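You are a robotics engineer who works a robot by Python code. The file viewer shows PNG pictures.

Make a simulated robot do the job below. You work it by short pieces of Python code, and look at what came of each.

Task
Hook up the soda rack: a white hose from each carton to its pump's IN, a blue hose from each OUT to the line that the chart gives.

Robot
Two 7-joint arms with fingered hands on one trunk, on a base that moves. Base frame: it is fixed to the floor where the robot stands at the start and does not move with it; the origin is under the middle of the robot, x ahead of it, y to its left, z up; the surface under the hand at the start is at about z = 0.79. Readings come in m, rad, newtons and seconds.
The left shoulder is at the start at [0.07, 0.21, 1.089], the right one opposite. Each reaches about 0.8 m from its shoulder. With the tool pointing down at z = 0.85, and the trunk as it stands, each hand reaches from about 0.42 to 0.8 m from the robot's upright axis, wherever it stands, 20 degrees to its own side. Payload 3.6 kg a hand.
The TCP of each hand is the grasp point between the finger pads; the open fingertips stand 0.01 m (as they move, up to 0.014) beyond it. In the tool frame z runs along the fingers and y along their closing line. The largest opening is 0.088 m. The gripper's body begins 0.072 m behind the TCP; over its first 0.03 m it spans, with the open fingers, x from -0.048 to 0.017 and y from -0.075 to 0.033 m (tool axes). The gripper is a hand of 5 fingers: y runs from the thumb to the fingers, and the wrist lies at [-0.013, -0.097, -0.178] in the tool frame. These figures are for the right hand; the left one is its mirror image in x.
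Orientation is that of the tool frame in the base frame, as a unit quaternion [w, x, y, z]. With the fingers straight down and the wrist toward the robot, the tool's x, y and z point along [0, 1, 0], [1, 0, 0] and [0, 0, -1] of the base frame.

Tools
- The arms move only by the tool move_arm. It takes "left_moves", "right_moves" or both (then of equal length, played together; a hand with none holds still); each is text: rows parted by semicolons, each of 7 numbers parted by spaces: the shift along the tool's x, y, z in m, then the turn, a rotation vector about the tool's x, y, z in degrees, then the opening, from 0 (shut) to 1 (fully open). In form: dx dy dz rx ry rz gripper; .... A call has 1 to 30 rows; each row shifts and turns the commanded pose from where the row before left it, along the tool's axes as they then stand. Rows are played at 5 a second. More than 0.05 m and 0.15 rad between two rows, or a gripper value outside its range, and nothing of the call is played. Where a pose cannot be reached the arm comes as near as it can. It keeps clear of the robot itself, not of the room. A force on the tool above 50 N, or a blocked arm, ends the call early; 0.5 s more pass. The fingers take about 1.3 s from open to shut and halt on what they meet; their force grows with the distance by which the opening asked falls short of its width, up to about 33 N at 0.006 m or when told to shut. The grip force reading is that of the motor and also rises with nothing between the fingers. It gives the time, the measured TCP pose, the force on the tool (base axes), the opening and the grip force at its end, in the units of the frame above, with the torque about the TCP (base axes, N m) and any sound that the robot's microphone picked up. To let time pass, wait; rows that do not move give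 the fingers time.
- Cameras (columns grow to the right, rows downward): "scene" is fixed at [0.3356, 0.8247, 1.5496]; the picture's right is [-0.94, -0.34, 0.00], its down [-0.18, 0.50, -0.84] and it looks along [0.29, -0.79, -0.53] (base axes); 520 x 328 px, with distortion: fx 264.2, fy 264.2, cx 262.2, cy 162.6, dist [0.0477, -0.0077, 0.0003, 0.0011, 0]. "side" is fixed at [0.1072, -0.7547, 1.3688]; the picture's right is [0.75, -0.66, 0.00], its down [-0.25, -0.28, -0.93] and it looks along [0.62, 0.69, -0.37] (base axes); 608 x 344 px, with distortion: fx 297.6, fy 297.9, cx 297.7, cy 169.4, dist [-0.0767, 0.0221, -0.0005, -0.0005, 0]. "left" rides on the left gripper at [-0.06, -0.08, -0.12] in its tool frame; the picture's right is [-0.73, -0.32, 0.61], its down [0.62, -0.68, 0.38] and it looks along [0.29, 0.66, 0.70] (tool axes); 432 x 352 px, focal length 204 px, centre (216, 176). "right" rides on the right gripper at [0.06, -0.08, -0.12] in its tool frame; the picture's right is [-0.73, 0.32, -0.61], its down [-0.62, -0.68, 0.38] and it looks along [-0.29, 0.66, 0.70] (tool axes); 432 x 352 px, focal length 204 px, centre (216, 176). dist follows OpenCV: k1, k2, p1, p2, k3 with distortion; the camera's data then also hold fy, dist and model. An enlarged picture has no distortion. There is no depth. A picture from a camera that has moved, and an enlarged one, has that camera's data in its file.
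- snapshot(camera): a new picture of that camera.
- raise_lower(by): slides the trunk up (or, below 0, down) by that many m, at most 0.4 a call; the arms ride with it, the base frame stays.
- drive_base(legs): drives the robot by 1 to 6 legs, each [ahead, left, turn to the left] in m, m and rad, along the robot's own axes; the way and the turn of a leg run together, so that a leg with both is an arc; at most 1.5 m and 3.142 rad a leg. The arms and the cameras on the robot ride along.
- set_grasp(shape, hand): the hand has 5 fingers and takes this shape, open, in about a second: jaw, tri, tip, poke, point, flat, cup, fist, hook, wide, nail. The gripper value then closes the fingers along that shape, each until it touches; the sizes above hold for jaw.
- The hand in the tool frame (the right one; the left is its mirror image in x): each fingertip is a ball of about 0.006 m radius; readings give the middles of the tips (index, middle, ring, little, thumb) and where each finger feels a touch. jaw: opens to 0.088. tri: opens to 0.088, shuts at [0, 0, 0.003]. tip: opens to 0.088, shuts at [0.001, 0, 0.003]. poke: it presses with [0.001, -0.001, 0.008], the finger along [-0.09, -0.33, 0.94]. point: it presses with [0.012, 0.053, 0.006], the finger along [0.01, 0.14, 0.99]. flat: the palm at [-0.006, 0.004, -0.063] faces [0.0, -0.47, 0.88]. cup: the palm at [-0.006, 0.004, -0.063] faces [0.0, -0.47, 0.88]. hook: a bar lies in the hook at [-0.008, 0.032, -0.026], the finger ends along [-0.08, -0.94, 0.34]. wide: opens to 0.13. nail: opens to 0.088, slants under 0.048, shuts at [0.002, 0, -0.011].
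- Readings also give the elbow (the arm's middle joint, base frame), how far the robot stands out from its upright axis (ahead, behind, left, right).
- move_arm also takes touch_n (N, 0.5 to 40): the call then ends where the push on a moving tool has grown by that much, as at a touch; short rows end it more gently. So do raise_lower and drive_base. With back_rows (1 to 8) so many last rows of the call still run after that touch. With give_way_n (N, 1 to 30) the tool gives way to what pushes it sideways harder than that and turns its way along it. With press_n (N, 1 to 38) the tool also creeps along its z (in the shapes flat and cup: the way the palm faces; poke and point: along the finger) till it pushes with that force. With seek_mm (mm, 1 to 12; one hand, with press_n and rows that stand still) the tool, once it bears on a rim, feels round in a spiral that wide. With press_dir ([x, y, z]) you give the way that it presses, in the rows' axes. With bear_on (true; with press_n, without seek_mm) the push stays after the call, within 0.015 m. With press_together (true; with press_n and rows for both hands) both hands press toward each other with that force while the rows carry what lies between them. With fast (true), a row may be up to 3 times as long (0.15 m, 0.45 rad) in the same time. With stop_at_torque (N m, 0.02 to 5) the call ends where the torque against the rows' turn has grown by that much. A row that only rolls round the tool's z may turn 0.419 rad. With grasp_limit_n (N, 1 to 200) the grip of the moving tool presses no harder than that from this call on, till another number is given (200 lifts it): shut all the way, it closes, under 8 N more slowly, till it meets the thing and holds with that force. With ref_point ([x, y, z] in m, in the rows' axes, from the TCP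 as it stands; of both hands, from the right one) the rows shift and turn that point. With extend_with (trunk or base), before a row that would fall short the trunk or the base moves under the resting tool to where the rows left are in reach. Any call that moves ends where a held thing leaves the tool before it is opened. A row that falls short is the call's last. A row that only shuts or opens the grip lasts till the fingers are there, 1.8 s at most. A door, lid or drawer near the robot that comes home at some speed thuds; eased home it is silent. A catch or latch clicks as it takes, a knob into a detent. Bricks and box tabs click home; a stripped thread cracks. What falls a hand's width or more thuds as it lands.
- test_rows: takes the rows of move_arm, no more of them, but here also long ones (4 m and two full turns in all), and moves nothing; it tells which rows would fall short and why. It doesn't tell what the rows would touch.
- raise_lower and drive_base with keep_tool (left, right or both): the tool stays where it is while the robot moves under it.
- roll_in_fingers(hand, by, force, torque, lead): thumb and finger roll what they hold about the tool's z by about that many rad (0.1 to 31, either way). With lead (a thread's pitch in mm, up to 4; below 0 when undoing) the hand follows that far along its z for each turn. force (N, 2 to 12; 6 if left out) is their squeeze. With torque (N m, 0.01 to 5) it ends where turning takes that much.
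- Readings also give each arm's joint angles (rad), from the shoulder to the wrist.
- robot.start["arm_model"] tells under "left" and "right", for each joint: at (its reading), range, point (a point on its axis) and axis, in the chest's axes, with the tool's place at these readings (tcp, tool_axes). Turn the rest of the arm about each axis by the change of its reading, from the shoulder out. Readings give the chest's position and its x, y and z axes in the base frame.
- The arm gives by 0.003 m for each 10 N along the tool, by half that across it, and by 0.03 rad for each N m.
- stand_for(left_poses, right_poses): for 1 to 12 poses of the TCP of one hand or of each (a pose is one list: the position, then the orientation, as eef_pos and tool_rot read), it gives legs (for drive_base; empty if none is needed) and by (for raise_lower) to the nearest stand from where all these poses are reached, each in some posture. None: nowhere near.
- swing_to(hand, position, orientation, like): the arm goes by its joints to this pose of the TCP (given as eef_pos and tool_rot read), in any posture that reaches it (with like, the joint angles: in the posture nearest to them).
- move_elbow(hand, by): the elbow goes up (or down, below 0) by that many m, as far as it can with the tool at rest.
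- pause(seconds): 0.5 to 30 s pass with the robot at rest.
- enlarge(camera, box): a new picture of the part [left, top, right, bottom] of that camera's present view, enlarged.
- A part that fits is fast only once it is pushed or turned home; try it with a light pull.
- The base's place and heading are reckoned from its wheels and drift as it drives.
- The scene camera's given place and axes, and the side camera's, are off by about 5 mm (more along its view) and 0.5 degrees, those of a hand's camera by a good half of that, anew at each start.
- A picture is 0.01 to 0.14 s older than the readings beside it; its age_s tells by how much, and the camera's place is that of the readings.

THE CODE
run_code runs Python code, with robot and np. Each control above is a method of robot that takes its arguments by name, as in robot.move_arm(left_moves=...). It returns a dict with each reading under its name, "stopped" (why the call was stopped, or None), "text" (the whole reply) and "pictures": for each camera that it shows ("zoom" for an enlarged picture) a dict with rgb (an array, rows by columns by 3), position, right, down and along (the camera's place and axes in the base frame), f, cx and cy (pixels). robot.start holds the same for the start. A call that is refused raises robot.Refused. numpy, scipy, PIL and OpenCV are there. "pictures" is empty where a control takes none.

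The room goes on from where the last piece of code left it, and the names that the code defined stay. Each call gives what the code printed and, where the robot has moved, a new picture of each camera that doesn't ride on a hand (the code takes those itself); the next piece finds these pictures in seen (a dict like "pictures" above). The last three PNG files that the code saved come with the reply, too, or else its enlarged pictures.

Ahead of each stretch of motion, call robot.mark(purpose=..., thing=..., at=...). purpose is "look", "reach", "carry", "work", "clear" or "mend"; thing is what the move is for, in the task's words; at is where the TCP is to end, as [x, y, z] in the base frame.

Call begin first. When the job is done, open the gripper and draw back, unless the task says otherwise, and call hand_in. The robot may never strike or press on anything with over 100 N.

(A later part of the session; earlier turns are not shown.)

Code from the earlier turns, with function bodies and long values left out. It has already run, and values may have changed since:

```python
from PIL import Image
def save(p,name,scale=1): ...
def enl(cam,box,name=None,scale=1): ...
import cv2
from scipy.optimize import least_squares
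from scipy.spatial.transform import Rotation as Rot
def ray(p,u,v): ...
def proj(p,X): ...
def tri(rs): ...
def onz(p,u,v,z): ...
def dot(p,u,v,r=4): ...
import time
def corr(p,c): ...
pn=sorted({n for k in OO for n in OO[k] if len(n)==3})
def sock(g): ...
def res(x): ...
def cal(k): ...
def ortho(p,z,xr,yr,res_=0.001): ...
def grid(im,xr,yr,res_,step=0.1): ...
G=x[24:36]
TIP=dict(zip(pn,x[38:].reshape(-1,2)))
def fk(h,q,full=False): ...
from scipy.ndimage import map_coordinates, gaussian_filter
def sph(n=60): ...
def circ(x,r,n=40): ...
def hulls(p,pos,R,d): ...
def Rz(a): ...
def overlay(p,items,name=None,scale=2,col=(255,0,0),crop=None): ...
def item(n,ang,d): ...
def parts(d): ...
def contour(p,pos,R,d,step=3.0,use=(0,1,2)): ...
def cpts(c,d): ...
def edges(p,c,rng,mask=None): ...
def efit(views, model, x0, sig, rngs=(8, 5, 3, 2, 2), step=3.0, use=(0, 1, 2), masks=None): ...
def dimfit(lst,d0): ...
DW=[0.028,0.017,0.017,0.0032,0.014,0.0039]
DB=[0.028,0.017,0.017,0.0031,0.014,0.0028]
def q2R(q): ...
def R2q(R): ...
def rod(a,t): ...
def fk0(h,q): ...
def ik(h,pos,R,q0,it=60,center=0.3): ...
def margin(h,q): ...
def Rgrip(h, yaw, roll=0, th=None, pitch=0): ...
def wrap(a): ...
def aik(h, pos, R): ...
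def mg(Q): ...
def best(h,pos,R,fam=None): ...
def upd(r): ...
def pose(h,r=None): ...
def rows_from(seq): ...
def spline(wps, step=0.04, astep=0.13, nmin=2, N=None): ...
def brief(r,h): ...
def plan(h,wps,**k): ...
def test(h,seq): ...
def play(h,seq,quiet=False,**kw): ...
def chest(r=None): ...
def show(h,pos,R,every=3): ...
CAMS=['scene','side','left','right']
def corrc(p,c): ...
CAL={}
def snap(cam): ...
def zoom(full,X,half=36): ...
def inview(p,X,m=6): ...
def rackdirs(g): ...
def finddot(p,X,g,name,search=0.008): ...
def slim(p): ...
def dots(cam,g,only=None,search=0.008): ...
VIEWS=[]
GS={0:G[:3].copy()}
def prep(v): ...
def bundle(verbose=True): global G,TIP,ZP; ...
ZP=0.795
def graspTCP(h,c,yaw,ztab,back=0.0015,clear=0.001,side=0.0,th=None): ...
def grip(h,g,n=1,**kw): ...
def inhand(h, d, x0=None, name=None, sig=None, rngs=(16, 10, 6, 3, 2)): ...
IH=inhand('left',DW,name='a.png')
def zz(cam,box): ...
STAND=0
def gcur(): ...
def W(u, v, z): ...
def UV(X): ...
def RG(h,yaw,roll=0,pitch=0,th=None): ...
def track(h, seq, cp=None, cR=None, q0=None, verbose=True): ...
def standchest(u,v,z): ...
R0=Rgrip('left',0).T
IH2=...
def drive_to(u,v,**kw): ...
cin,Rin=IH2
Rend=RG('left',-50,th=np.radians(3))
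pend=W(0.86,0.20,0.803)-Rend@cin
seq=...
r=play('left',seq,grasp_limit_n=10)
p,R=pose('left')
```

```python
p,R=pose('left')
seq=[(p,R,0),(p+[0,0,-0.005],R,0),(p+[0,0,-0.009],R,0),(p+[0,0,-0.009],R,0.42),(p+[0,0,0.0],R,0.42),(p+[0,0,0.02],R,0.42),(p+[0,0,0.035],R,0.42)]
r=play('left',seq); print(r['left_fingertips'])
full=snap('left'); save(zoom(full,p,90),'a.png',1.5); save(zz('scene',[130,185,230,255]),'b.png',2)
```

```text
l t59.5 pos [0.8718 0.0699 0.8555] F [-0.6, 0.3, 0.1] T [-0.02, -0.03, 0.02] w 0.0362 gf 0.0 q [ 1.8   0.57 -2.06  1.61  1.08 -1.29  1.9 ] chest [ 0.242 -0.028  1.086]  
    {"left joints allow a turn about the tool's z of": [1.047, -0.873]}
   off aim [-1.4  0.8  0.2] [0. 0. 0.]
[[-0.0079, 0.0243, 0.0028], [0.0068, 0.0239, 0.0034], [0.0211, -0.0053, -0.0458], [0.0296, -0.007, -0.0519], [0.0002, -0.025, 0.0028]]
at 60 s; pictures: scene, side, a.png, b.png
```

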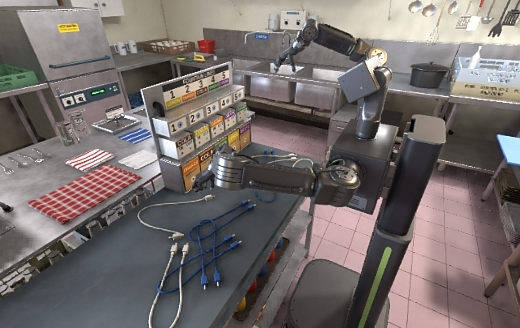

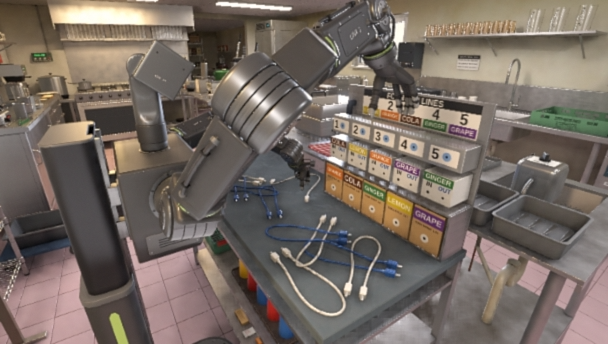

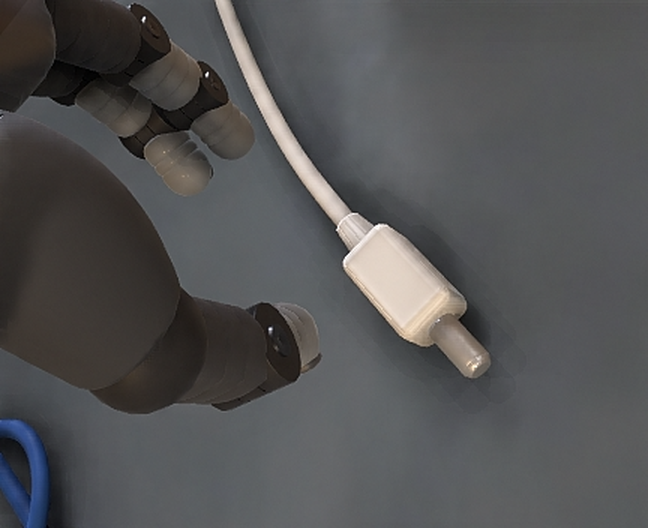

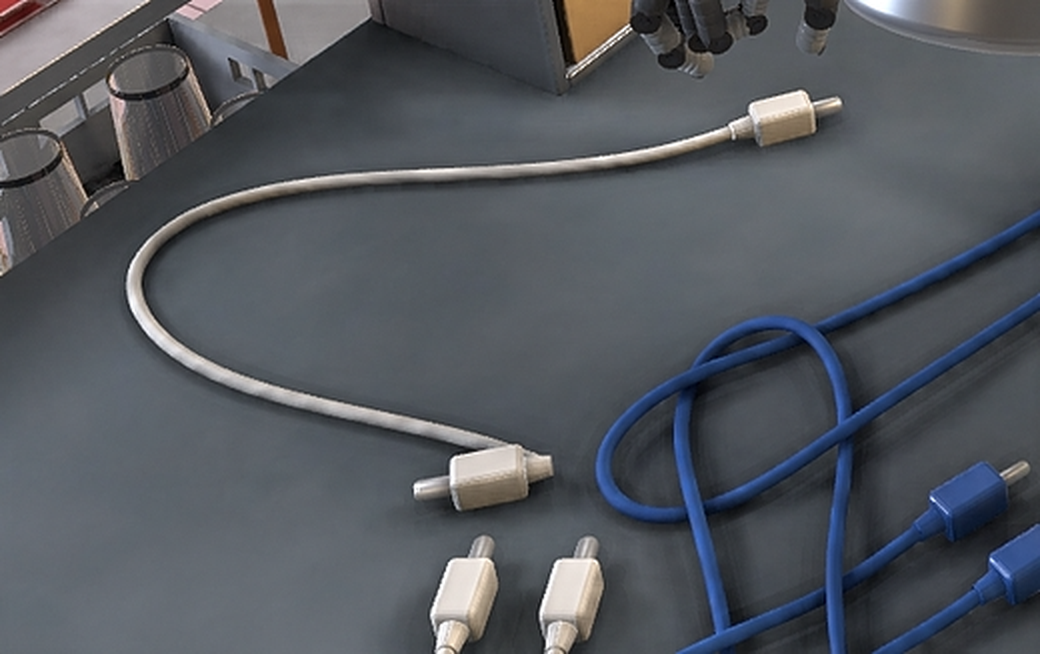

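```python
def blank(): Image.new('RGB',(8,8)).save('a.png')
def addview(cam,search=0.008,only=None):
    dd=dots(cam,gcur(),only=only,search=search)
    if len(dd)>=2: VIEWS.append(dict(cam=cam,stand=STAND,obs=[(d['n'],d['uv'],d['p'],0.25) for d in dd]))
    print(cam,[d['n'] for d in dd]); return dd
def bundle(verbose=True):
    global G,TIP,ZP
    st=sorted(GS); hv=[i for i,v in enumerate(VIEWS) if v['cam'] in('left','right')]
    for v in VIEWS: prep(v)
    x0=np.r_[np.concatenate([CAL[c] for c in CAMS]),G[3:],ZP,np.concatenate([TIP[n] for n in pn]),np.concatenate([GS[s] for s in st]),np.zeros(6*len(hv))]
    o1=34+2*len(pn); o2=o1+3*len(st)
    def f(x):
        SS={s:sock(np.r_[x[o1+3*k:o1+3*k+3],x[24:33]]) for k,s in enumerate(st)}
        for k,n in enumerate(pn): SS[0][n]=np.r_[x[34+2*k:36+2*k],x[33]]
        r=[np.array([(x[33]-0.7987)/0.0002])]
        for k in range(1,len(st)): r.append((x[o1+3*k:o1+3*k+3]-x[o1+3*k-3:o1+3*k])/np.array([.004,.004,.006]))
        for i,v in enumerate(VIEWS):
            c=x[6*CAMS.index(v['cam']):][:6]
            if i in hv: e=x[o2+6*hv.index(i):][:6]; c=c+e; r.append(e/np.array([.0004]*3+[.0015]*3))
            B=v['A']@Rot.from_rotvec(c[3:]).as_matrix(); Y=(np.array([SS[v['stand']][o[0]] for o in v['obs']])-v['o']-v['A']@c[:3])@B
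            r.append(((Y[:,:2]/Y[:,2:]-v['xy'])*v['w'][:,None]).ravel())
        for i in range(4):
            s=1 if i<2 else .55; r.append(x[6*i:6*i+6]/np.array([.004*s]*2+[.006*s]+[.006*s]*3))
        return np.concatenate(r)
    s=least_squares(f,x0,loss='soft_l1',x_scale=0.001,max_nfev=30); x=s.x
    for i,c in enumerate(CAMS): CAL[c]=x[6*i:6*i+6]
    for k,s_ in enumerate(st): GS[s_]=x[o1+3*k:o1+3*k+3]
    G=np.r_[GS[0],x[24:33]]; ZP=x[33]; TIP={n:x[34+2*k:36+2*k] for k,n in enumerate(pn)}
    if verbose:
        for c in CAMS: print(c,(CAL[c]*1000).round(1))
        print('G',G,'ZP',round(ZP,4),'rms',np.sqrt(np.mean(s.fun**2)).round(2),'max',np.abs(s.fun).max().round(1),{k:v.round(4).tolist() for k,v in GS.items() if k})
        print('view err',np.abs(x[o2:].reshape(-1,6)*1000).max(0).round(1))
GS[1]=GS[0].copy(); STAND=1
addview('left',0.012); addview('right',0.012); t0=time.time(); bundle(); print(time.time()-t0)
def fitplug(cam,c,yaw,d,name=None,half=50,full=None,free=False,rngs=(20,12,8,5,3,2)):
    full=full or snap(cam); z=zoom(full,c,half)
    if free:
        model=lambda x,i:[(x[:3],Rz(x[3])@rod([0,1,0],x[4])@rod([1,0,0],x[5]),d)]; x,s,e=efit([z],model,[*c,yaw,0,0],[.005,.005,.003,.15,.1,.1],rngs=rngs)
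        out=x[:3],x[3]
    else:
        model=lambda x,i:[(np.r_[x[:2],ZP],Rz(x[2]),d)]; x,s,e=efit([z],model,[c[0],c[1],yaw],[.006,.006,.15],rngs=rngs); out=np.r_[x[:2],ZP],x[2]
    if name: overlay(z,model(x,0),name,1)
    print('plug',UV(out[0]).round(4),'yaw',round(np.degrees(wrap(out[1]-gcur()[2])),1),'moved',((out[0]-c)*1000).round(1),'e',round(e,2),np.degrees(x[4:]).round(1) if free else ''); return out
full=snap('left'); za=zoom(full,pose('left')[0],90)
a,b=onz(za,475/1.5,362/1.5,ZP),onz(za,353/1.5,230/1.5,ZP); yaw=np.arctan2(*(a-b)[1::-1]); c=a-0.028*Rz(yaw)[:,0]
c,yaw=fitplug('left',c,yaw,DW,'a.png'); _=fitplug('left',c,yaw,DW,free=True)
```

```text
left ['C1']
right ['O1', 'C2', 'I2', 'O2', 'C3', 'I3', 'O3', 'L3', 'C4', 'I4', 'O4', 'L4', 'C5', 'I5', 'O5', 'L5']
scene [-2.4 -2.6  1.   2.6 -0.3 -4. ]
side [ 1.7  0.2  0.7  6.5 -1.5 -2.7]
left [ 0.6 -4.4 -3.8 -1.2 -2.   6.6]
right [-0.6  0.7 -4.  -3.3  1.8 -8.4]
G [ 0.9447 -0.2189 -0.1522  0.1121  0.8377  0.9839  1.1001  0.0129  0.0278  0.0251 -0.025  -0.005 ] ZP 0.7987 rms 0.56 max 5.9 {1: [0.9471, -0.219, -0.1511]}
view err [0.  0.1 0.1 0.3 1.2 1.7]
1.4613609313964844
plug [0.8556 0.2119 0.7987] yaw -127.4 moved [-2.2 -0.7  0. ] e 0.17 
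plug [0.8555 0.2115 0.8025] yaw -125.9 moved [-0.2 -0.4  3.9] e 0.26 [-0.3  8.7]
at 60 s; pictures: a.png
```

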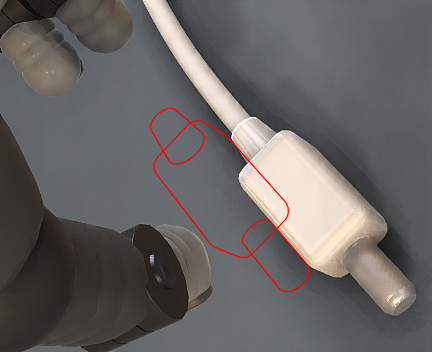

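```python
def cmask(im,col):
    im=im.astype(float); R_,G_,B_=im[...,0],im[...,1],im[...,2]
    if col=='B': return (B_-R_>38)&(B_>G_+15)
    bg=np.median(R_[R_>0]); return (R_>bg*1.28)&(R_>B_*1.01)&(R_-B_<80)&(R_-G_<45)
def escore(p,pos,R,d):
    c=contour(p,pos,R,d,step=4.0)
    if '_sm' not in p: p['_sm']=gaussian_filter(p['rgb'].astype(float),(0.7,0.7,0))
    k=max(1.5,p['f']*0.0012/np.linalg.norm(pos-p['position']))
    f=lambda s:np.stack([map_coordinates(p['_sm'][...,j],[c[:,5]+s*c[:,7],c[:,4]+s*c[:,6]],order=1,mode='nearest') for j in range(3)],-1)
    g=np.minimum(np.linalg.norm(f(k)-f(-k),axis=1),70)
    return float(np.mean([g[c[:,0]==j].mean()*w for j,w in((0,1.5),(1,1.0),(2,0.5)) if (c[:,0]==j).any()]))
def findplug(cam,c,col,yaw=None,name=None,rad=0.04,free=False,full=None,half=None):
    d=DW if col=='W' else DB; full=full or snap(cam); dist=np.linalg.norm(c-full['position'])
    z=zoom(full,c,half or int(np.clip(full['f']*(rad+0.045)/dist,36,140)))
    xr=(c[0]-rad-.03,c[0]+rad+.03); yr=(c[1]-rad-.03,c[1]+rad+.03); m=cmask(ortho(z,ZP,xr,yr,0.001),col).astype(np.uint8)
    m=cv2.morphologyEx(cv2.morphologyEx(m,cv2.MORPH_CLOSE,np.ones((3,3))),cv2.MORPH_OPEN,cv2.getStructuringElement(cv2.MORPH_ELLIPSE,(14,14)))
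    n,_,stt,cen=cv2.connectedComponentsWithStats(m); cs=[np.array([xr[1]-a[1]*.001,yr[1]-a[0]*.001,ZP]) for a,s in zip(cen[1:],stt[1:]) if s[4]>150]
    c1=min(cs,key=lambda a:np.linalg.norm(a-c)) if cs else np.array(c)
    if np.linalg.norm(c1-c)>rad+0.01: c1=np.array(c)
    z=zoom(full,c1,int(np.clip(full['f']*0.045/dist,36,120))); ys=np.radians(np.arange(0,360,10)) if yaw is None else yaw+np.radians([-16,-8,0,8,16])
    sc=sorted([(escore(z,c1,Rz(a),d),a) for a in ys],reverse=True)[:4 if yaw is None else 2]; res_=[]
    px=z['f']*0.001/dist; rn=tuple(max(2,k*px) for k in(4,2.5,1.5,0.8,0.5))
    for _,a in sc:
        model=lambda x,i:[(np.r_[x[:2],ZP],Rz(x[2]),d)]; x,s,e=efit([z],model,[c1[0],c1[1],a],[.005,.005,.15],rngs=rn); res_.append((escore(z,*model(x,0)[0]),x))
    s,x=max(res_,key=lambda a:a[0]); pos,R=np.r_[x[:2],ZP],Rz(x[2]); ex=''
    if free:
        model=lambda y,i:[(pos+y[:3],R@Rot.from_rotvec(y[3:]).as_matrix(),d)]; y,_,e=efit([z],model,np.zeros(6),[.003,.003,.002,.2,.1,.1],rngs=rn[1:])
        pos,R=model(y,0)[0][:2]; x=np.r_[pos[:2],np.arctan2(R[1,0],R[0,0])]; ex='roll,pitch %s score %.0f'%(np.degrees(y[3:5]).round(1),escore(z,pos,R,d))
    if name: overlay(z,[(pos,R,d)],name,1)
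    print('plug',col,cam,UV(pos).round(4),'yaw',round(np.degrees(wrap(x[2]-gcur()[2])),1),'moved',((pos-c)*1000).round(1),'score',round(s),ex); return pos,float(wrap(x[2]))
t0=time.time(); c,yaw=findplug('left',c,'W',name='a.png'); _=findplug('left',c,'W',yaw,free=True); _=findplug('scene',c,'W',name='b.png'); print(time.time()-t0)
```

```text
plug W left [0.8554 0.1893 0.7987] yaw -127.7 moved [ -3.7 -22.3   0. ] score 69 
plug W left [0.8554 0.1894 0.7984] yaw -127.6 moved [ 0.   0.1 -0.3] score 69 roll,pitch [-0.1 -0.7] score 69
plug W scene [0.8546 0.186  0.7987] yaw -127.8 moved [-1.3 -3.1  0. ] score 67 
7.378698110580444
at 60 s; pictures: a.png, b.png
```

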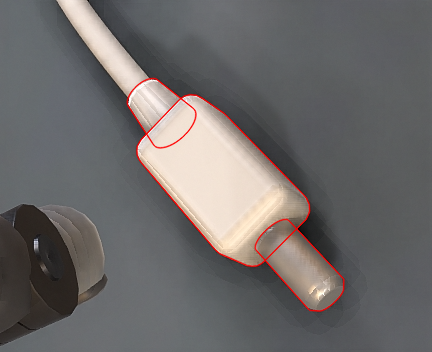

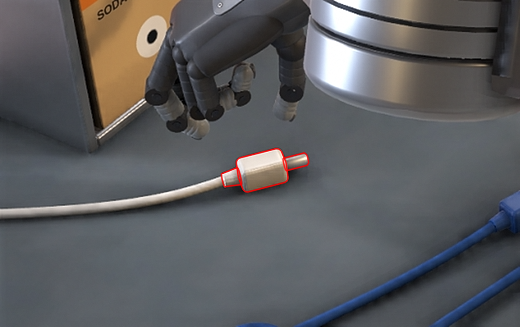

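```python
def tostand(q):
    if q['cam'] in('scene','side'):
        R=Rz(GS[STAND][2]-GS[0][2]); q['position']=R@(q['position']-np.r_[GS[0][:2],0])+np.r_[GS[STAND][:2],0]
        for a in('right','down','along'): q[a]=R@q[a]
    return q
def wrapc(p,cam):
    q=corrc(p,CAL[cam]); q['raw']=p; q['cam']=cam; return tostand(q)
def snap(cam): return wrapc(robot.snapshot(camera=cam)['pictures'][cam],cam)
def zz(cam,box): return wrapc(robot.enlarge(camera=cam,box=box)['pictures']['zoom'],cam)
def zoom(full,X,half=36):
    u,v=proj(full,X); H_,W_=full['rgb'].shape[:2]; hv=half*H_/W_
    l=int(np.clip(u-half,0,W_-2*half)); t=int(np.clip(v-hv,0,H_-2*hv)); return zz(full['cam'],[l,t,l+int(2*half),t+int(2*hv)])
TH=np.radians(27); ZT=0.7902
def graspTCP(h,c,yaw,back=0.001,side=0.0,dz=0.0):
    # dz=0: the open middle fingertip just meets the table
    R=Rgrip(h,yaw); cen=R@np.array([0,0.0003-side,0.0024])
    p=np.r_[c[:2],0]-back*np.array([np.cos(yaw),np.sin(yaw),0])-cen; p[2]=ZT+0.0099*(np.sin(TH)+np.cos(TH))+dz
    return p,R
pg,Rg=graspTCP('left',c,yaw); print(pg)
robot.mark(purpose='mend',thing='white hose',at=pg.round(3).tolist())
seq=plan('left',[(pg+[0,0,0.025],Rg,0.36)],step=0.03); track('left',seq); t=test('left',seq); print(t[:100])
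if t.startswith('every'):
    r=play('left',seq); c,yaw=findplug('left',c,'W',yaw,name='a.png')
```

```text
[0.8765 0.059  0.8035]
margins [22, 27, 36, 40, 47, 54, 59, 61, 60, 56, 49, 40, 37] max step 0.26 end [ 1.23  0.69 -1.28  1.06  1.97 -1.04 -0.36]
every row is in reach
left fingertips at the last pose, as now bent (base frame): [[0.887, 0.036, 0.
l t62.6 pos [0.8768 0.0602 0.8285] F [-0.1, 0.1, -0.1] T [-0.01, -0.01, 0.03] w 0.0318 gf 0.0 q [ 1.36  0.71 -1.55  1.07  2.2  -0.93 -0.44] chest [ 0.244 -0.028  1.092]  
    {"left joints allow a turn about the tool's z of": [0.524, -1.92]}
   off aim [ 0.3  1.2 -0. ] [-0.17 -0.04 -0.18]
plug W left [0.8494 0.182  0.7987] yaw -128.2 moved [-7.  -6.3  0. ] score 32
at 63 s; pictures: scene, side, a.png
```

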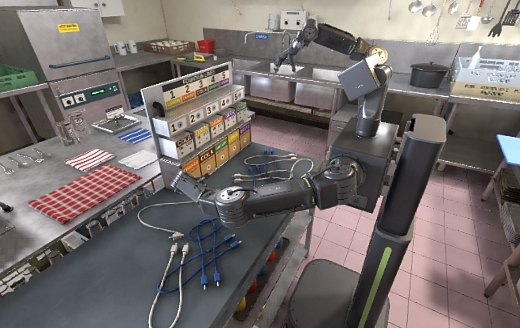

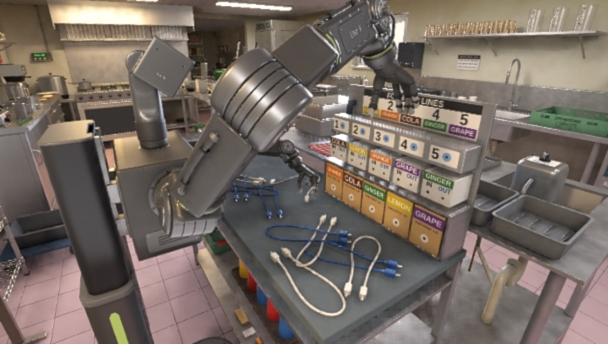

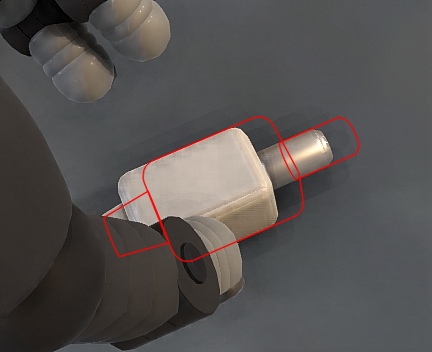

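```python
def refit(cam,c,yaw,col,name=None,free=False):
    d=DW if col=='W' else DB; full=snap(cam); dist=np.linalg.norm(c-full['position']); z=zoom(full,c,int(np.clip(full['f']*0.042/dist,36,120)))
    px=z['f']*0.001/dist; rn=tuple(max(2,k*px) for k in(3,2,1.2,0.7,0.5))
    model=lambda x,i:[(np.r_[x[:2],c[2]],Rz(x[2]),d)]; x,s,e=efit([z],model,[c[0],c[1],yaw],[.003,.003,.06],rngs=rn)
    pos,R=model(x,0)[0][:2]; sc=escore(z,pos,R,d)
    if name: overlay(z,[(pos,R,d)],name,1)
    print('refit',UV(pos).round(4),'yaw',round(np.degrees(wrap(x[2]-gcur()[2])),1),'moved',((pos-c)*1000).round(1),'score',round(sc)); return pos,float(x[2]),sc
c=W(0.8554,0.1893,ZP); yaw=np.radians(-127.7)+gcur()[2]
c,yaw,sc=refit('left',c,yaw,'W','a.png')
if sc>45:
    pg,Rg=graspTCP('left',c,yaw,dz=-0.002)
    r=play('left',plan('left',[(pg,Rg,0.36)],step=0.006),touch_n=3)
    r=grip('left',0.0,grasp_limit_n=14)
    IH=inhand('left',DW,name='b.png')
```

```text
refit [0.8528 0.1864 0.7987] yaw -128.1 moved [-3.  -2.4  0. ] score 52
l t64.4 pos [0.8723 0.0557 0.8036] F [-0.3, -0.4, 1.5] T [0.0, -0.04, 0.0] w 0.0318 gf 0.1 q [ 1.3   0.7  -1.54  1.05  2.19 -0.9  -0.47] chest [ 0.244 -0.028  1.092]  
    {'left_touch': [None, [0.0098, 0.0214, 0.0098], None, None, None], "left joints allow a turn about the tool's z of": [0.524, -2.094]}
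   off aim [-1.3 -0.8  2.1] [-0.12 -0.02  0.43]
l t65.9 pos [0.8725 0.0566 0.8036] F [-0.9, -0.8, 2.8] T [-0.05, 0.0, -0.01] w 0.0109 gf 13.8 q [ 1.3   0.7  -1.54  1.05  2.19 -0.9  -0.47] chest [ 0.244 -0.028  1.091]  
    {'left_mean force': [0.87, -0.45, 2.89], 'left_touch': [[-0.0078, 0.0069, 0.0039], [0.0092, 0.0092, 0.0044], None, None, [0.0007, -0.0093, 0.0035]], 'right_mean force': [0.14, 0.07, 0.2], "left joints allow a turn about the tool's z of": [0.524, -2.094]}
   tips [-0.0077, 0.0113, 0.0036] [0.0082, 0.0116, 0.0033] [0.0001, -0.0134, 0.0031]
in hand: c [ 1.   1.6 -3.8] rot [-1.   1.3 -5. ] sd [0.1 0.  0.5] [0.9 0.7 0.5] e 0.3
at 66 s; pictures: scene, side, a.png, b.png
```

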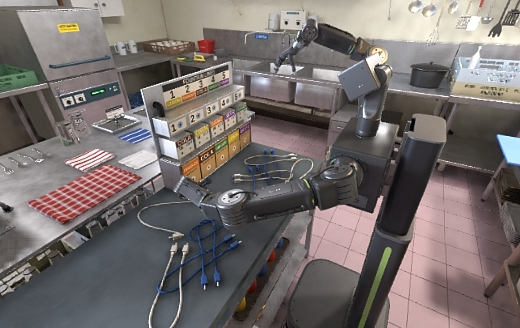

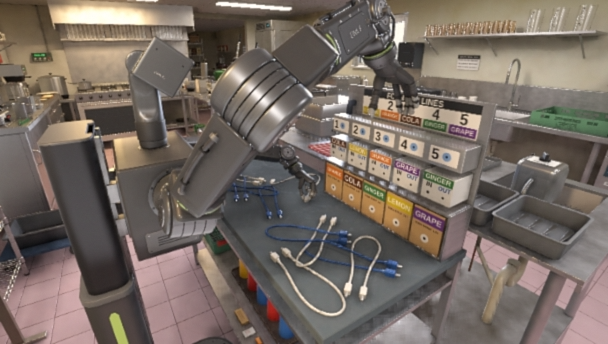

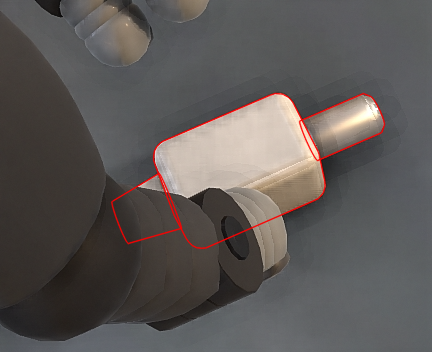

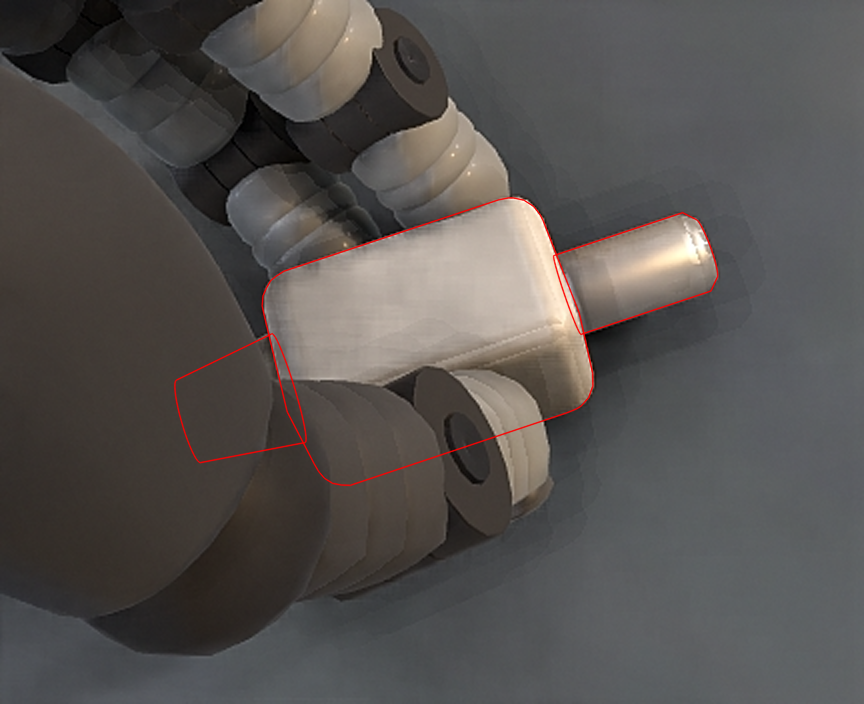

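```python
def plugpose(h,X,gap,roll,IH):
    g=gcur(); n,l=rackdirs(g); Rp=Rz(g[2])@rod([1,0,0],np.radians(roll)*(1 if h=='right' else -1)); R=Rp@IH[1].T
    return X-n*(gap+0.028)-R@IH[0],R
SK=sock(gcur()); p0,R0=pose('left'); p1,R1=plugpose('left',SK['C1'],0.015,20,IH)
seq=plan('left',[(p0+[0,0,0.03],R0,0),(W(0.865,0.175,0.855),RG('left',-55,10),0),(p1-rackdirs(gcur())[0]*0.02+[0,0,0.003],R1,0),(p1,R1,0)],step=0.03,astep=0.12)
track('left',seq); t=test('left',seq); print(t[:200])
if t.startswith('every'):
    robot.mark(purpose='carry',thing='white hose',at=plugpose('left',SK['C1'],-0.014,20,IH)[0].round(3).tolist())
    r=play('left',seq); IH=inhand('left',DW,x0=IH,name='a.png'); save(snap('left'),'b.png',2)
```

```text
margins [46, 46, 53, 58, 61, 61, 59, 60, 59, 57, 53, 49, 45, 41, 38, 35, 32, 30, 22, 15, 10, 13, 18] max step 0.24 end [ 1.74  0.21 -2.19  1.07  1.48 -1.21  2.82]
every row is in reach
left fingertips at the last pose, as now bent (base frame): [[0.948, 0.018, 0.836], [0.933, 0.018, 0.83], [0.898, 0.015, 0.874], [0.887, 0.016, 0.875], [0.939, -0.005, 0.842]]
l t71.2 pos [0.9392 0.0065 0.8395] F [-0.2, 0.1, -0.3] T [0.0, -0.01, 0.0] w 0.0089 gf 9.7 q [ 1.66  0.24 -2.03  1.07  1.33 -1.3   2.8 ] chest [ 0.243 -0.028  1.092]  
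    {'left_touch': [[-0.0079, 0.0063, 0.0037], [0.0077, 0.0091, 0.0031], None, None, [0.0003, -0.009, 0.0025]], "left joints allow a turn about the tool's z of": [2.269, -0.698]}
   off aim [ 1.9 -2.5 -2.3] [ 0.46  0.01 -0.45]
in hand: c [ 1.4  3.  -4.7] rot [-2.4  1.1 -6.7] sd [0.1 0.  0.5] [1.  0.6 0.4] e 0.32
at 71 s; pictures: scene, side, a.png, b.png
```

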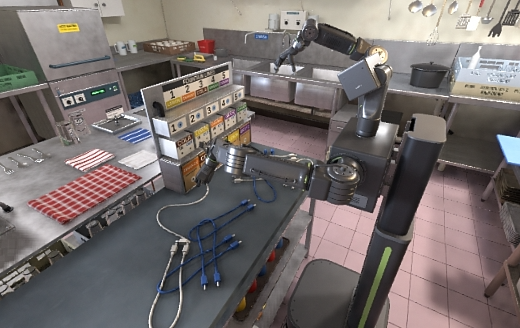

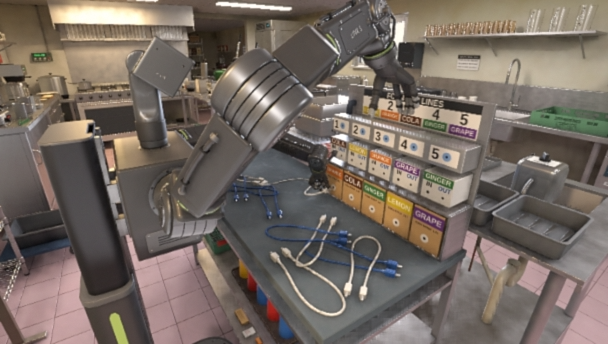

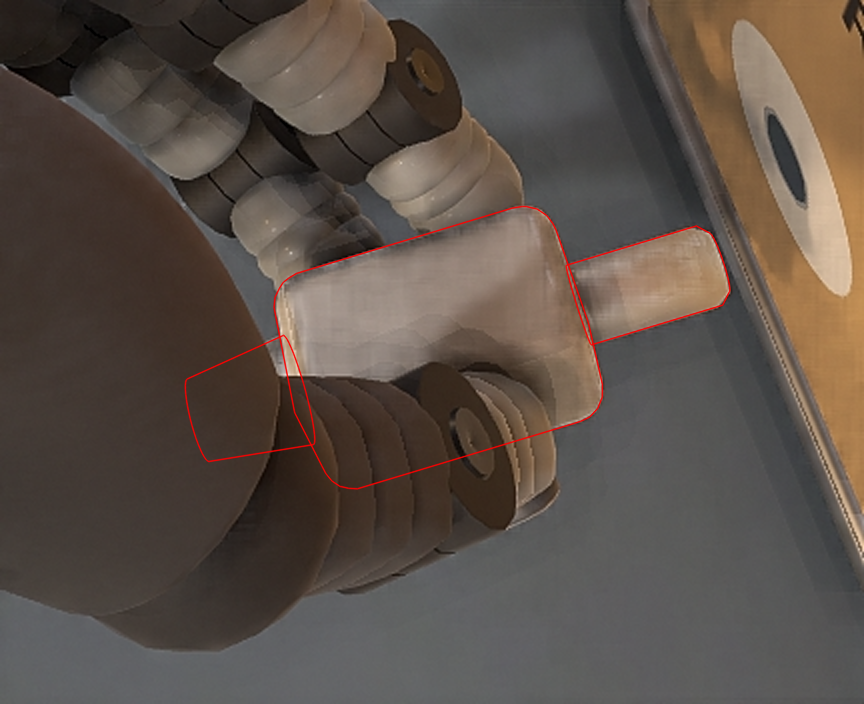

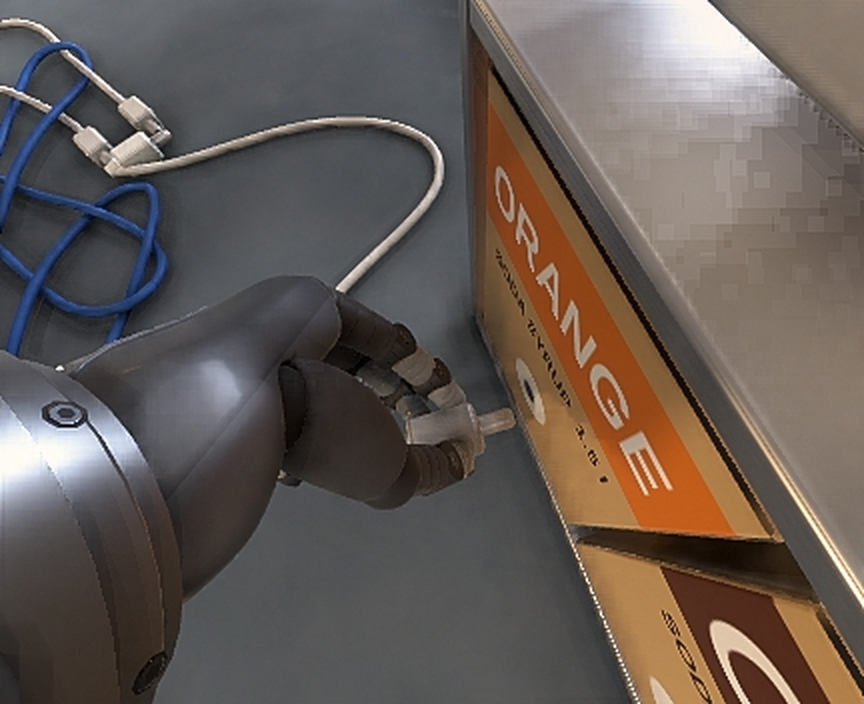

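```python
def seesock(h,n,name=None,search=0.02):
    g=gcur(); X=sock(g)[n]; full=snap(h); z=zoom(full,X,40); f=finddot(z,X,g,n,search)
    if name: save(z,name)
    if not f: print('socket not found'); return None
    VIEWS.append(dict(cam=h,stand=STAND,obs=[(n,f[0],slim(z['raw']),0.25)]))
    o,d=ray(z,*f[0]); Y=o+d*((X-o)@d); print(n,'score',round(f[1],2),'r',round(f[2]*1000,2),'ray dir',(Rz(-g[2])@d).round(2),'off model',(Rz(-g[2])@(Y-X)*1000).round(1)); return Y
Y=seesock('left','C1','a.png')
def tipof(h,IH):
    p,R=pose(h); return p+R@(IH[0]+0.028*IH[1][:,0]),R@IH[1]
tp,Rp=tipof('left',IH); print('tip-socket',(Rz(-gcur()[2])@(tp-Y)*1000).round(1),'axis',(Rz(-gcur()[2])@Rp[:,0]).round(3))
for cam,nm in(('side','b.png'),('right','c.png'),('scene',None)):
    full=snap(cam)
    if inview(full,tp) and nm: overlay(zoom(full,tp,30),[(tp-0.028*Rp[:,0],Rp,DW)],nm,1)
```

```text
C1 score 0.83 r 5.16 ray dir [ 0.21  0.22 -0.95] off model [-3.4  4.6  0.3]
tip-socket [-9.1 -6.7 -3.6] axis [ 0.999 -0.035  0.013]
at 71 s; pictures: a.png, b.png
```

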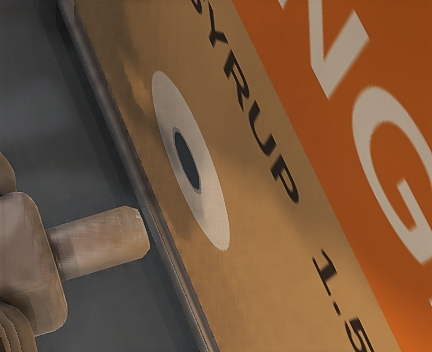

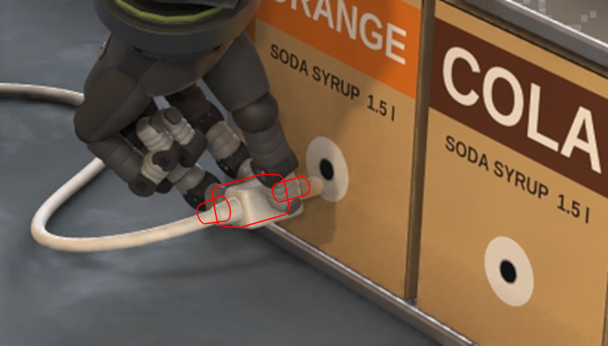

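```python
def circfit(z,X,g,radii,free_r=False,rngs=(8,5,3,2,2),sig=0.004):
    n,l=rackdirs(g); a=np.linspace(0,2*np.pi,72,endpoint=False); U=np.cos(a)[:,None]*l+np.sin(a)[:,None]*np.array([0,0,1.])
    o=z['position']; dv=(X-o)/np.linalg.norm(X-o); e1=np.cross(dv,l); e1/=np.linalg.norm(e1); B=np.c_[e1,np.cross(dv,e1),dv]
    x=np.r_[0,0,0,radii]; x0=x.copy(); sg=np.r_[sig,sig,1e-6 if free_r else sig,[0.002 if free_r else 1e-6]*len(radii)]
    pts=lambda x:np.vstack([X+B@x[:3]+r_*U for r_ in x[3:]])
    for rng in rngs:
        uv=proj(z,pts(x)); T=np.vstack([np.roll(q,-1,0)-np.roll(q,1,0) for q in np.split(uv,len(radii))]); N=np.c_[T[:,1],-T[:,0]]/np.linalg.norm(T,axis=1)[:,None]
        c=np.c_[np.zeros((len(uv),4)),uv,N]; t,w=edges(z,c,rng)
        def f(y):
            e=((proj(z,pts(x0+y*sg))-t)*N).sum(1); s_=max(0.5,rng/4); return np.r_[w*np.sign(e)*np.sqrt(np.log1p((e/s_)**2))*0.7,y]
        s=least_squares(f,(x-x0)/sg,max_nfev=15); x=x0+s.x*sg
    sd=np.sqrt(np.diag(np.linalg.inv(s.jac.T@s.jac)))*sg
    return X+B@x[:3],x[3:],sd[2],float(np.sqrt(np.mean(s.fun**2))),proj(z,pts(x))
for cam,ns in(('side',['C3','C4','C5','L4','L5','I5','O5']),('right',['C3','C4','L4','I4','O4'])):
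    full=snap(cam)
    for n in ns:
        X=sock(gcur())[n]; z=zoom(full,X,36 if cam=='right' else 50); f=finddot(z,X,gcur(),n,0.012)
        if not f: continue
        o,d=ray(z,*f[0]); X=o+d*((X-o)@d); rr={'C':[.0046,.013],'L':[.0035,.012],'I':[.0046],'O':[.0035]}[n[0]]
        print(cam,n,(circfit(z,X,gcur(),rr,True,rngs=(4,3,2,2))[1]*1000).round(2))
zs=zoom(snap('side'),tp,30); f=finddot(zs,sock(gcur())['C1'],gcur(),'C1'); print(f,proj(zs,sock(gcur())['C1']),proj(zs,sock(gcur())['C1']+tp-Y))
bundle(); blank()
```

```text
side C3 [ 4.51 14.01]
side C4 [ 4.52 14.01]
side C5 [ 4.58 14.02]
side L4 [ 3.38 13.25]
side L5 [ 3.43 13.27]
side I5 [4.6]
side O5 [3.62]
right C3 [ 4.57 14.02]
right C4 [ 4.56 14.01]
right L4 [ 3.45 13.28]
right I4 [4.5]
right O4 [3.51]
(array([325.9606, 169.1609]), 0.9448966979980469, np.float32(0.0046831267)) [325.3544 169.0535] [318.1942 187.6046]
scene [ 0.5 -1.9 -1.2  2.4 -0.9 -5. ]
side [ 0.1  0.4 -0.6  6.3 -2.8 -2.8]
left [ 1.1 -1.9 -6.  -1.9 -2.5  5.8]
right [-1.8  1.9 -6.2 -2.8  0.9 -9.6]
G [ 0.942  -0.2175 -0.151   0.1122  0.8376  0.9838  1.1     0.013   0.0279  0.0251 -0.025  -0.005 ] ZP 0.7987 rms 0.56 max 5.8 {1: [0.9442, -0.2169, -0.1492]}
view err [0.1 0.2 0.2 0.5 1.4 1.8]
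at 71 s; pictures: a.png
```

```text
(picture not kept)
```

```python
RING={'C':[.00455,.0140],'L':[.00345,.01327],'I':[.00455],'O':[.00355]}
def seesock(h,n,name=None,search=0.02,store=True,X=None):
    g=gcur(); X=sock(g)[n] if X is None else X; full=snap(h); z=zoom(full,X,40); f=finddot(z,X,g,n,search)
    if not f:
        print('socket not found')
        if name: save(z,name)
        return None
    o,d=ray(z,*f[0]); Y=o+d*((X-o)@d); Y2,_,sd,e,uv=circfit(z,Y,g,RING[n[0]],rngs=(4,3,2,2),sig=0.003 if n[0] in'CL' else 0.001)
    if store: VIEWS.append(dict(cam=h,stand=STAND,obs=[(n,proj(z,Y2),slim(z['raw']),0.25)]))
    if name:
        im=z['rgb'].astype(np.uint8).copy()
        for q in np.round(uv[::3]).astype(int): cv2.circle(im,tuple(map(int,q)),0,(0,255,0),-1)
        Image.fromarray(im).save(name)
    print(n,'score',round(f[1],2),'off model',(Rz(-g[2])@(Y2-X)*1000).round(1),'depth corr',round((Y2-Y)@d*1000,1),'sd',round(sd*1000,1),'e',round(e,2)); return Y2
def report(h,IH,Y):
    tp,Rp=tipof(h,IH); A=Rz(-gcur()[2]); e=A@(tp-Y)*1000; ax=A@Rp[:,0]; print('tip-socket',e.round(1),'axis deg',np.degrees(ax[1:]).round(1)); return e
IH=inhand('left',DW,x0=(IH[0]+np.array([0,-.002,0]),IH[1])); Y=seesock('left','C1',store=False); report('left',IH,Y)
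p1,R1=plugpose('left',Y,0.004,20,IH)
robot.mark(purpose='work',thing='white hose',at=plugpose('left',Y,-0.014,20,IH)[0].round(3).tolist())
r=play('left',plan('left',[(p1,R1,0)],step=0.006,nmin=3))
IH=inhand('left',DW,x0=IH,name='a.png'); Y=seesock('left','C1','b.png',X=Y); report('left',IH,Y)
save(zoom(snap('side'),Y,20),'c.png')
```

```text
in hand: c [ 0.7 -0.2 -5.1] rot [-2.8  0.7 -7. ] sd [0.1 0.  0.5] [1.  0.7 0.5] e 0.33
C1 score 0.91 off model [ 0.3  0.1 -0.6] depth corr 0.7 sd 0.4 e 0.59
tip-socket [-9.7 -7.1 -1.7] axis deg [-2.2  1.2]
l t72.8 pos [0.9444 0.0112 0.8423] F [0.2, -0.1, 0.3] T [0.02, -0.02, 0.01] w 0.0088 gf 9.5 q [ 1.64  0.21 -2.02  0.98  1.35 -1.33  2.76] chest [ 0.243 -0.028  1.092]  
    {'left_touch': [[-0.0071, 0.0073, 0.0037], [0.0081, 0.0091, 0.0038], None, None, [0.0004, -0.0086, 0.0036]], "left joints allow a turn about the tool's z of": [2.443, -0.524]}
   off aim [-1.3 -0.2  0.5] [-0.27  0.01  0.15]
in hand: c [ 0.4  0.9 -6.3] rot [-2.9  1.1 -7.7] sd [0.1 0.  0.5] [1.1 0.7 0.5] e 0.35
socket not found
Traceback (most recent call last):
  File "code45", line 22, in <module>
    IH=inhand('left',DW,x0=IH,name='a.png'); Y=seesock('left','C1','b.png',X=Y); report('left',IH,Y)
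                                                                                 ~~~~~~^^^^^^^^^^^^^
  File "code45", line 17, in report
    tp,Rp=tipof(h,IH); A=Rz(-gcur()[2]); e=A@(tp-Y)*1000; ax=A@Rp[:,0]; print('tip-socket',e.round(1),'axis deg',np.degrees(ax[1:]).round(1)); return e
                                              ~~^~
TypeError: unsupported operand type(s) for -: 'float' and 'NoneType'
at 73 s; pictures: scene, side, a.png, b.png
```

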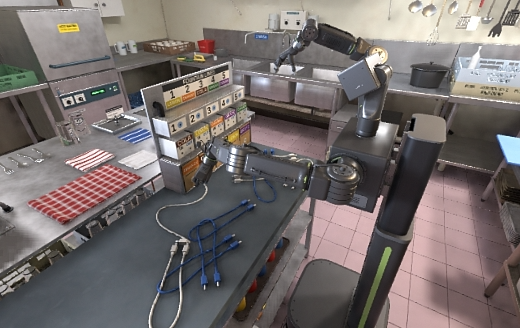

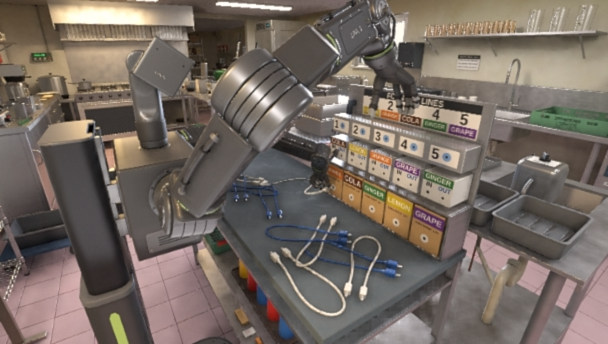

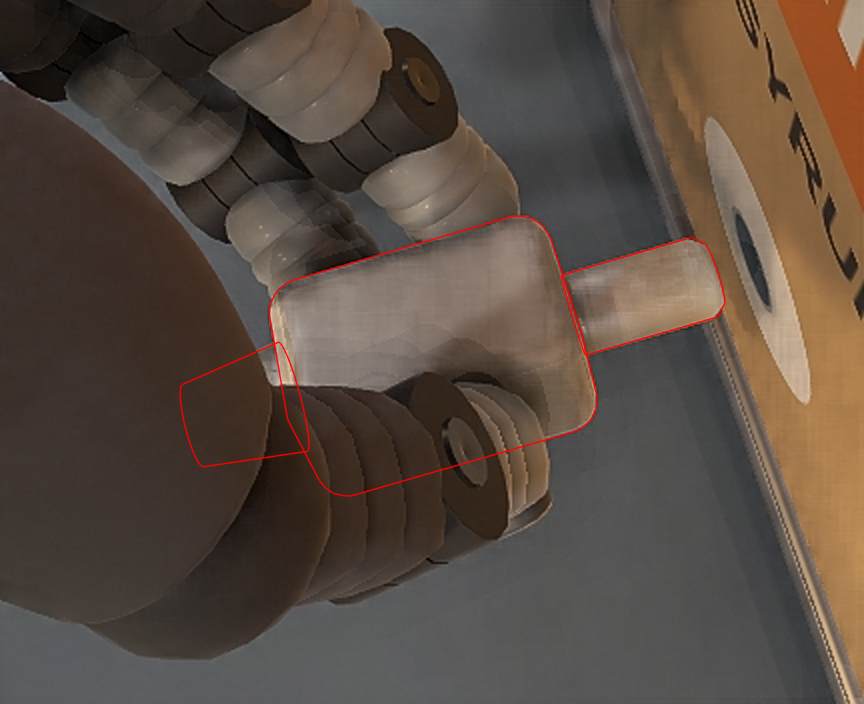

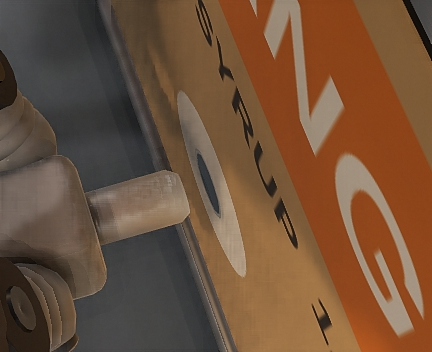

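```python
def seesock(h,n,name=None,search=0.02,store=True,X=None):
    g=gcur(); pri=X is not None; X=sock(g)[n] if X is None else X; full=snap(h); z=zoom(full,X,40); f=None if pri else finddot(z,X,g,n,search)
    if f: o,d=ray(z,*f[0]); Y=o+d*((X-o)@d)
    else: Y=X; d=(X-z['position'])/np.linalg.norm(X-z['position'])
    Y2,_,sd,e,uv=circfit(z,Y,g,RING[n[0]],rngs=(4,3,2,2) if f else (8,6,4,3,2,2),sig=0.003 if n[0] in'CL' else 0.001)
    if store and (f or pri): VIEWS.append(dict(cam=h,stand=STAND,obs=[(n,proj(z,Y2),slim(z['raw']),0.25)]))
    if name:
        im=z['rgb'].astype(np.uint8).copy()
        for q in np.round(uv[::3]).astype(int): cv2.circle(im,tuple(map(int,q)),0,(0,255,0),-1)
        Image.fromarray(im).save(name)
    print(n,'dot',bool(f),'off prior',(Rz(-g[2])@(Y2-X)*1000).round(1),'depth corr',round((Y2-Y)@d*1000,1),'sd',round(sd*1000,1),'e',round(e,2)); return Y2
def cross(cam,h,n,Y,IH,d,name=None):
    # second view: tie it to the socket, then fit the plug's shift along the hand camera's line of sight
    full=snap(cam); z=zoom(full,Y,24); f=finddot(z,Y,gcur(),n,0.008)
    if not f:
        print('cross: socket not seen')
        if name: save(z,name)
        return None
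    o,dv=ray(z,*f[0]); z['position']=z['position']+Y-(o+dv*((Y-o)@dv))
    tp,Rp=tipof(h,IH); c=tp-0.028*Rp[:,0]; hv=c-snap(h)['position']; hv/=np.linalg.norm(hv); e1=np.cross(hv,dv); e1/=np.linalg.norm(e1)
    model=lambda x,i:[(c+hv*x[0]+e1*x[1],Rp,d)]
    x,s,e=efit([z],model,[0,0],[.002,.001],rngs=(4,3,2,2),step=1.0,masks=[lambda cc:(cc[:,0]==1)*1.0+0.3])
    if name: overlay(z,model(x,0),name,2)
    print('cross',cam,'shift along sight',(x*1000).round(1),'sd',(s*1000).round(1),'->',(Rz(-gcur()[2])@(hv*x[0])*1000).round(1)); return hv*x[0]
Y=seesock('left','C1','a.png',X=sock(gcur())['C1']); report('left',IH,Y); cross('side','left','C1',Y,IH,DW,'b.png')
```

```text
C1 dot False off prior [-0.3 -1.3  2.5] depth corr -2.7 sd 1.8 e 0.35
tip-socket [-5.1  1.3 -4.1] axis deg [-0.7 -0. ]
cross side shift along sight [-3.   0.9] sd [0. 0.] -> [ 0.1 -0.6  2.9]
at 73 s; pictures: a.png, b.png
```

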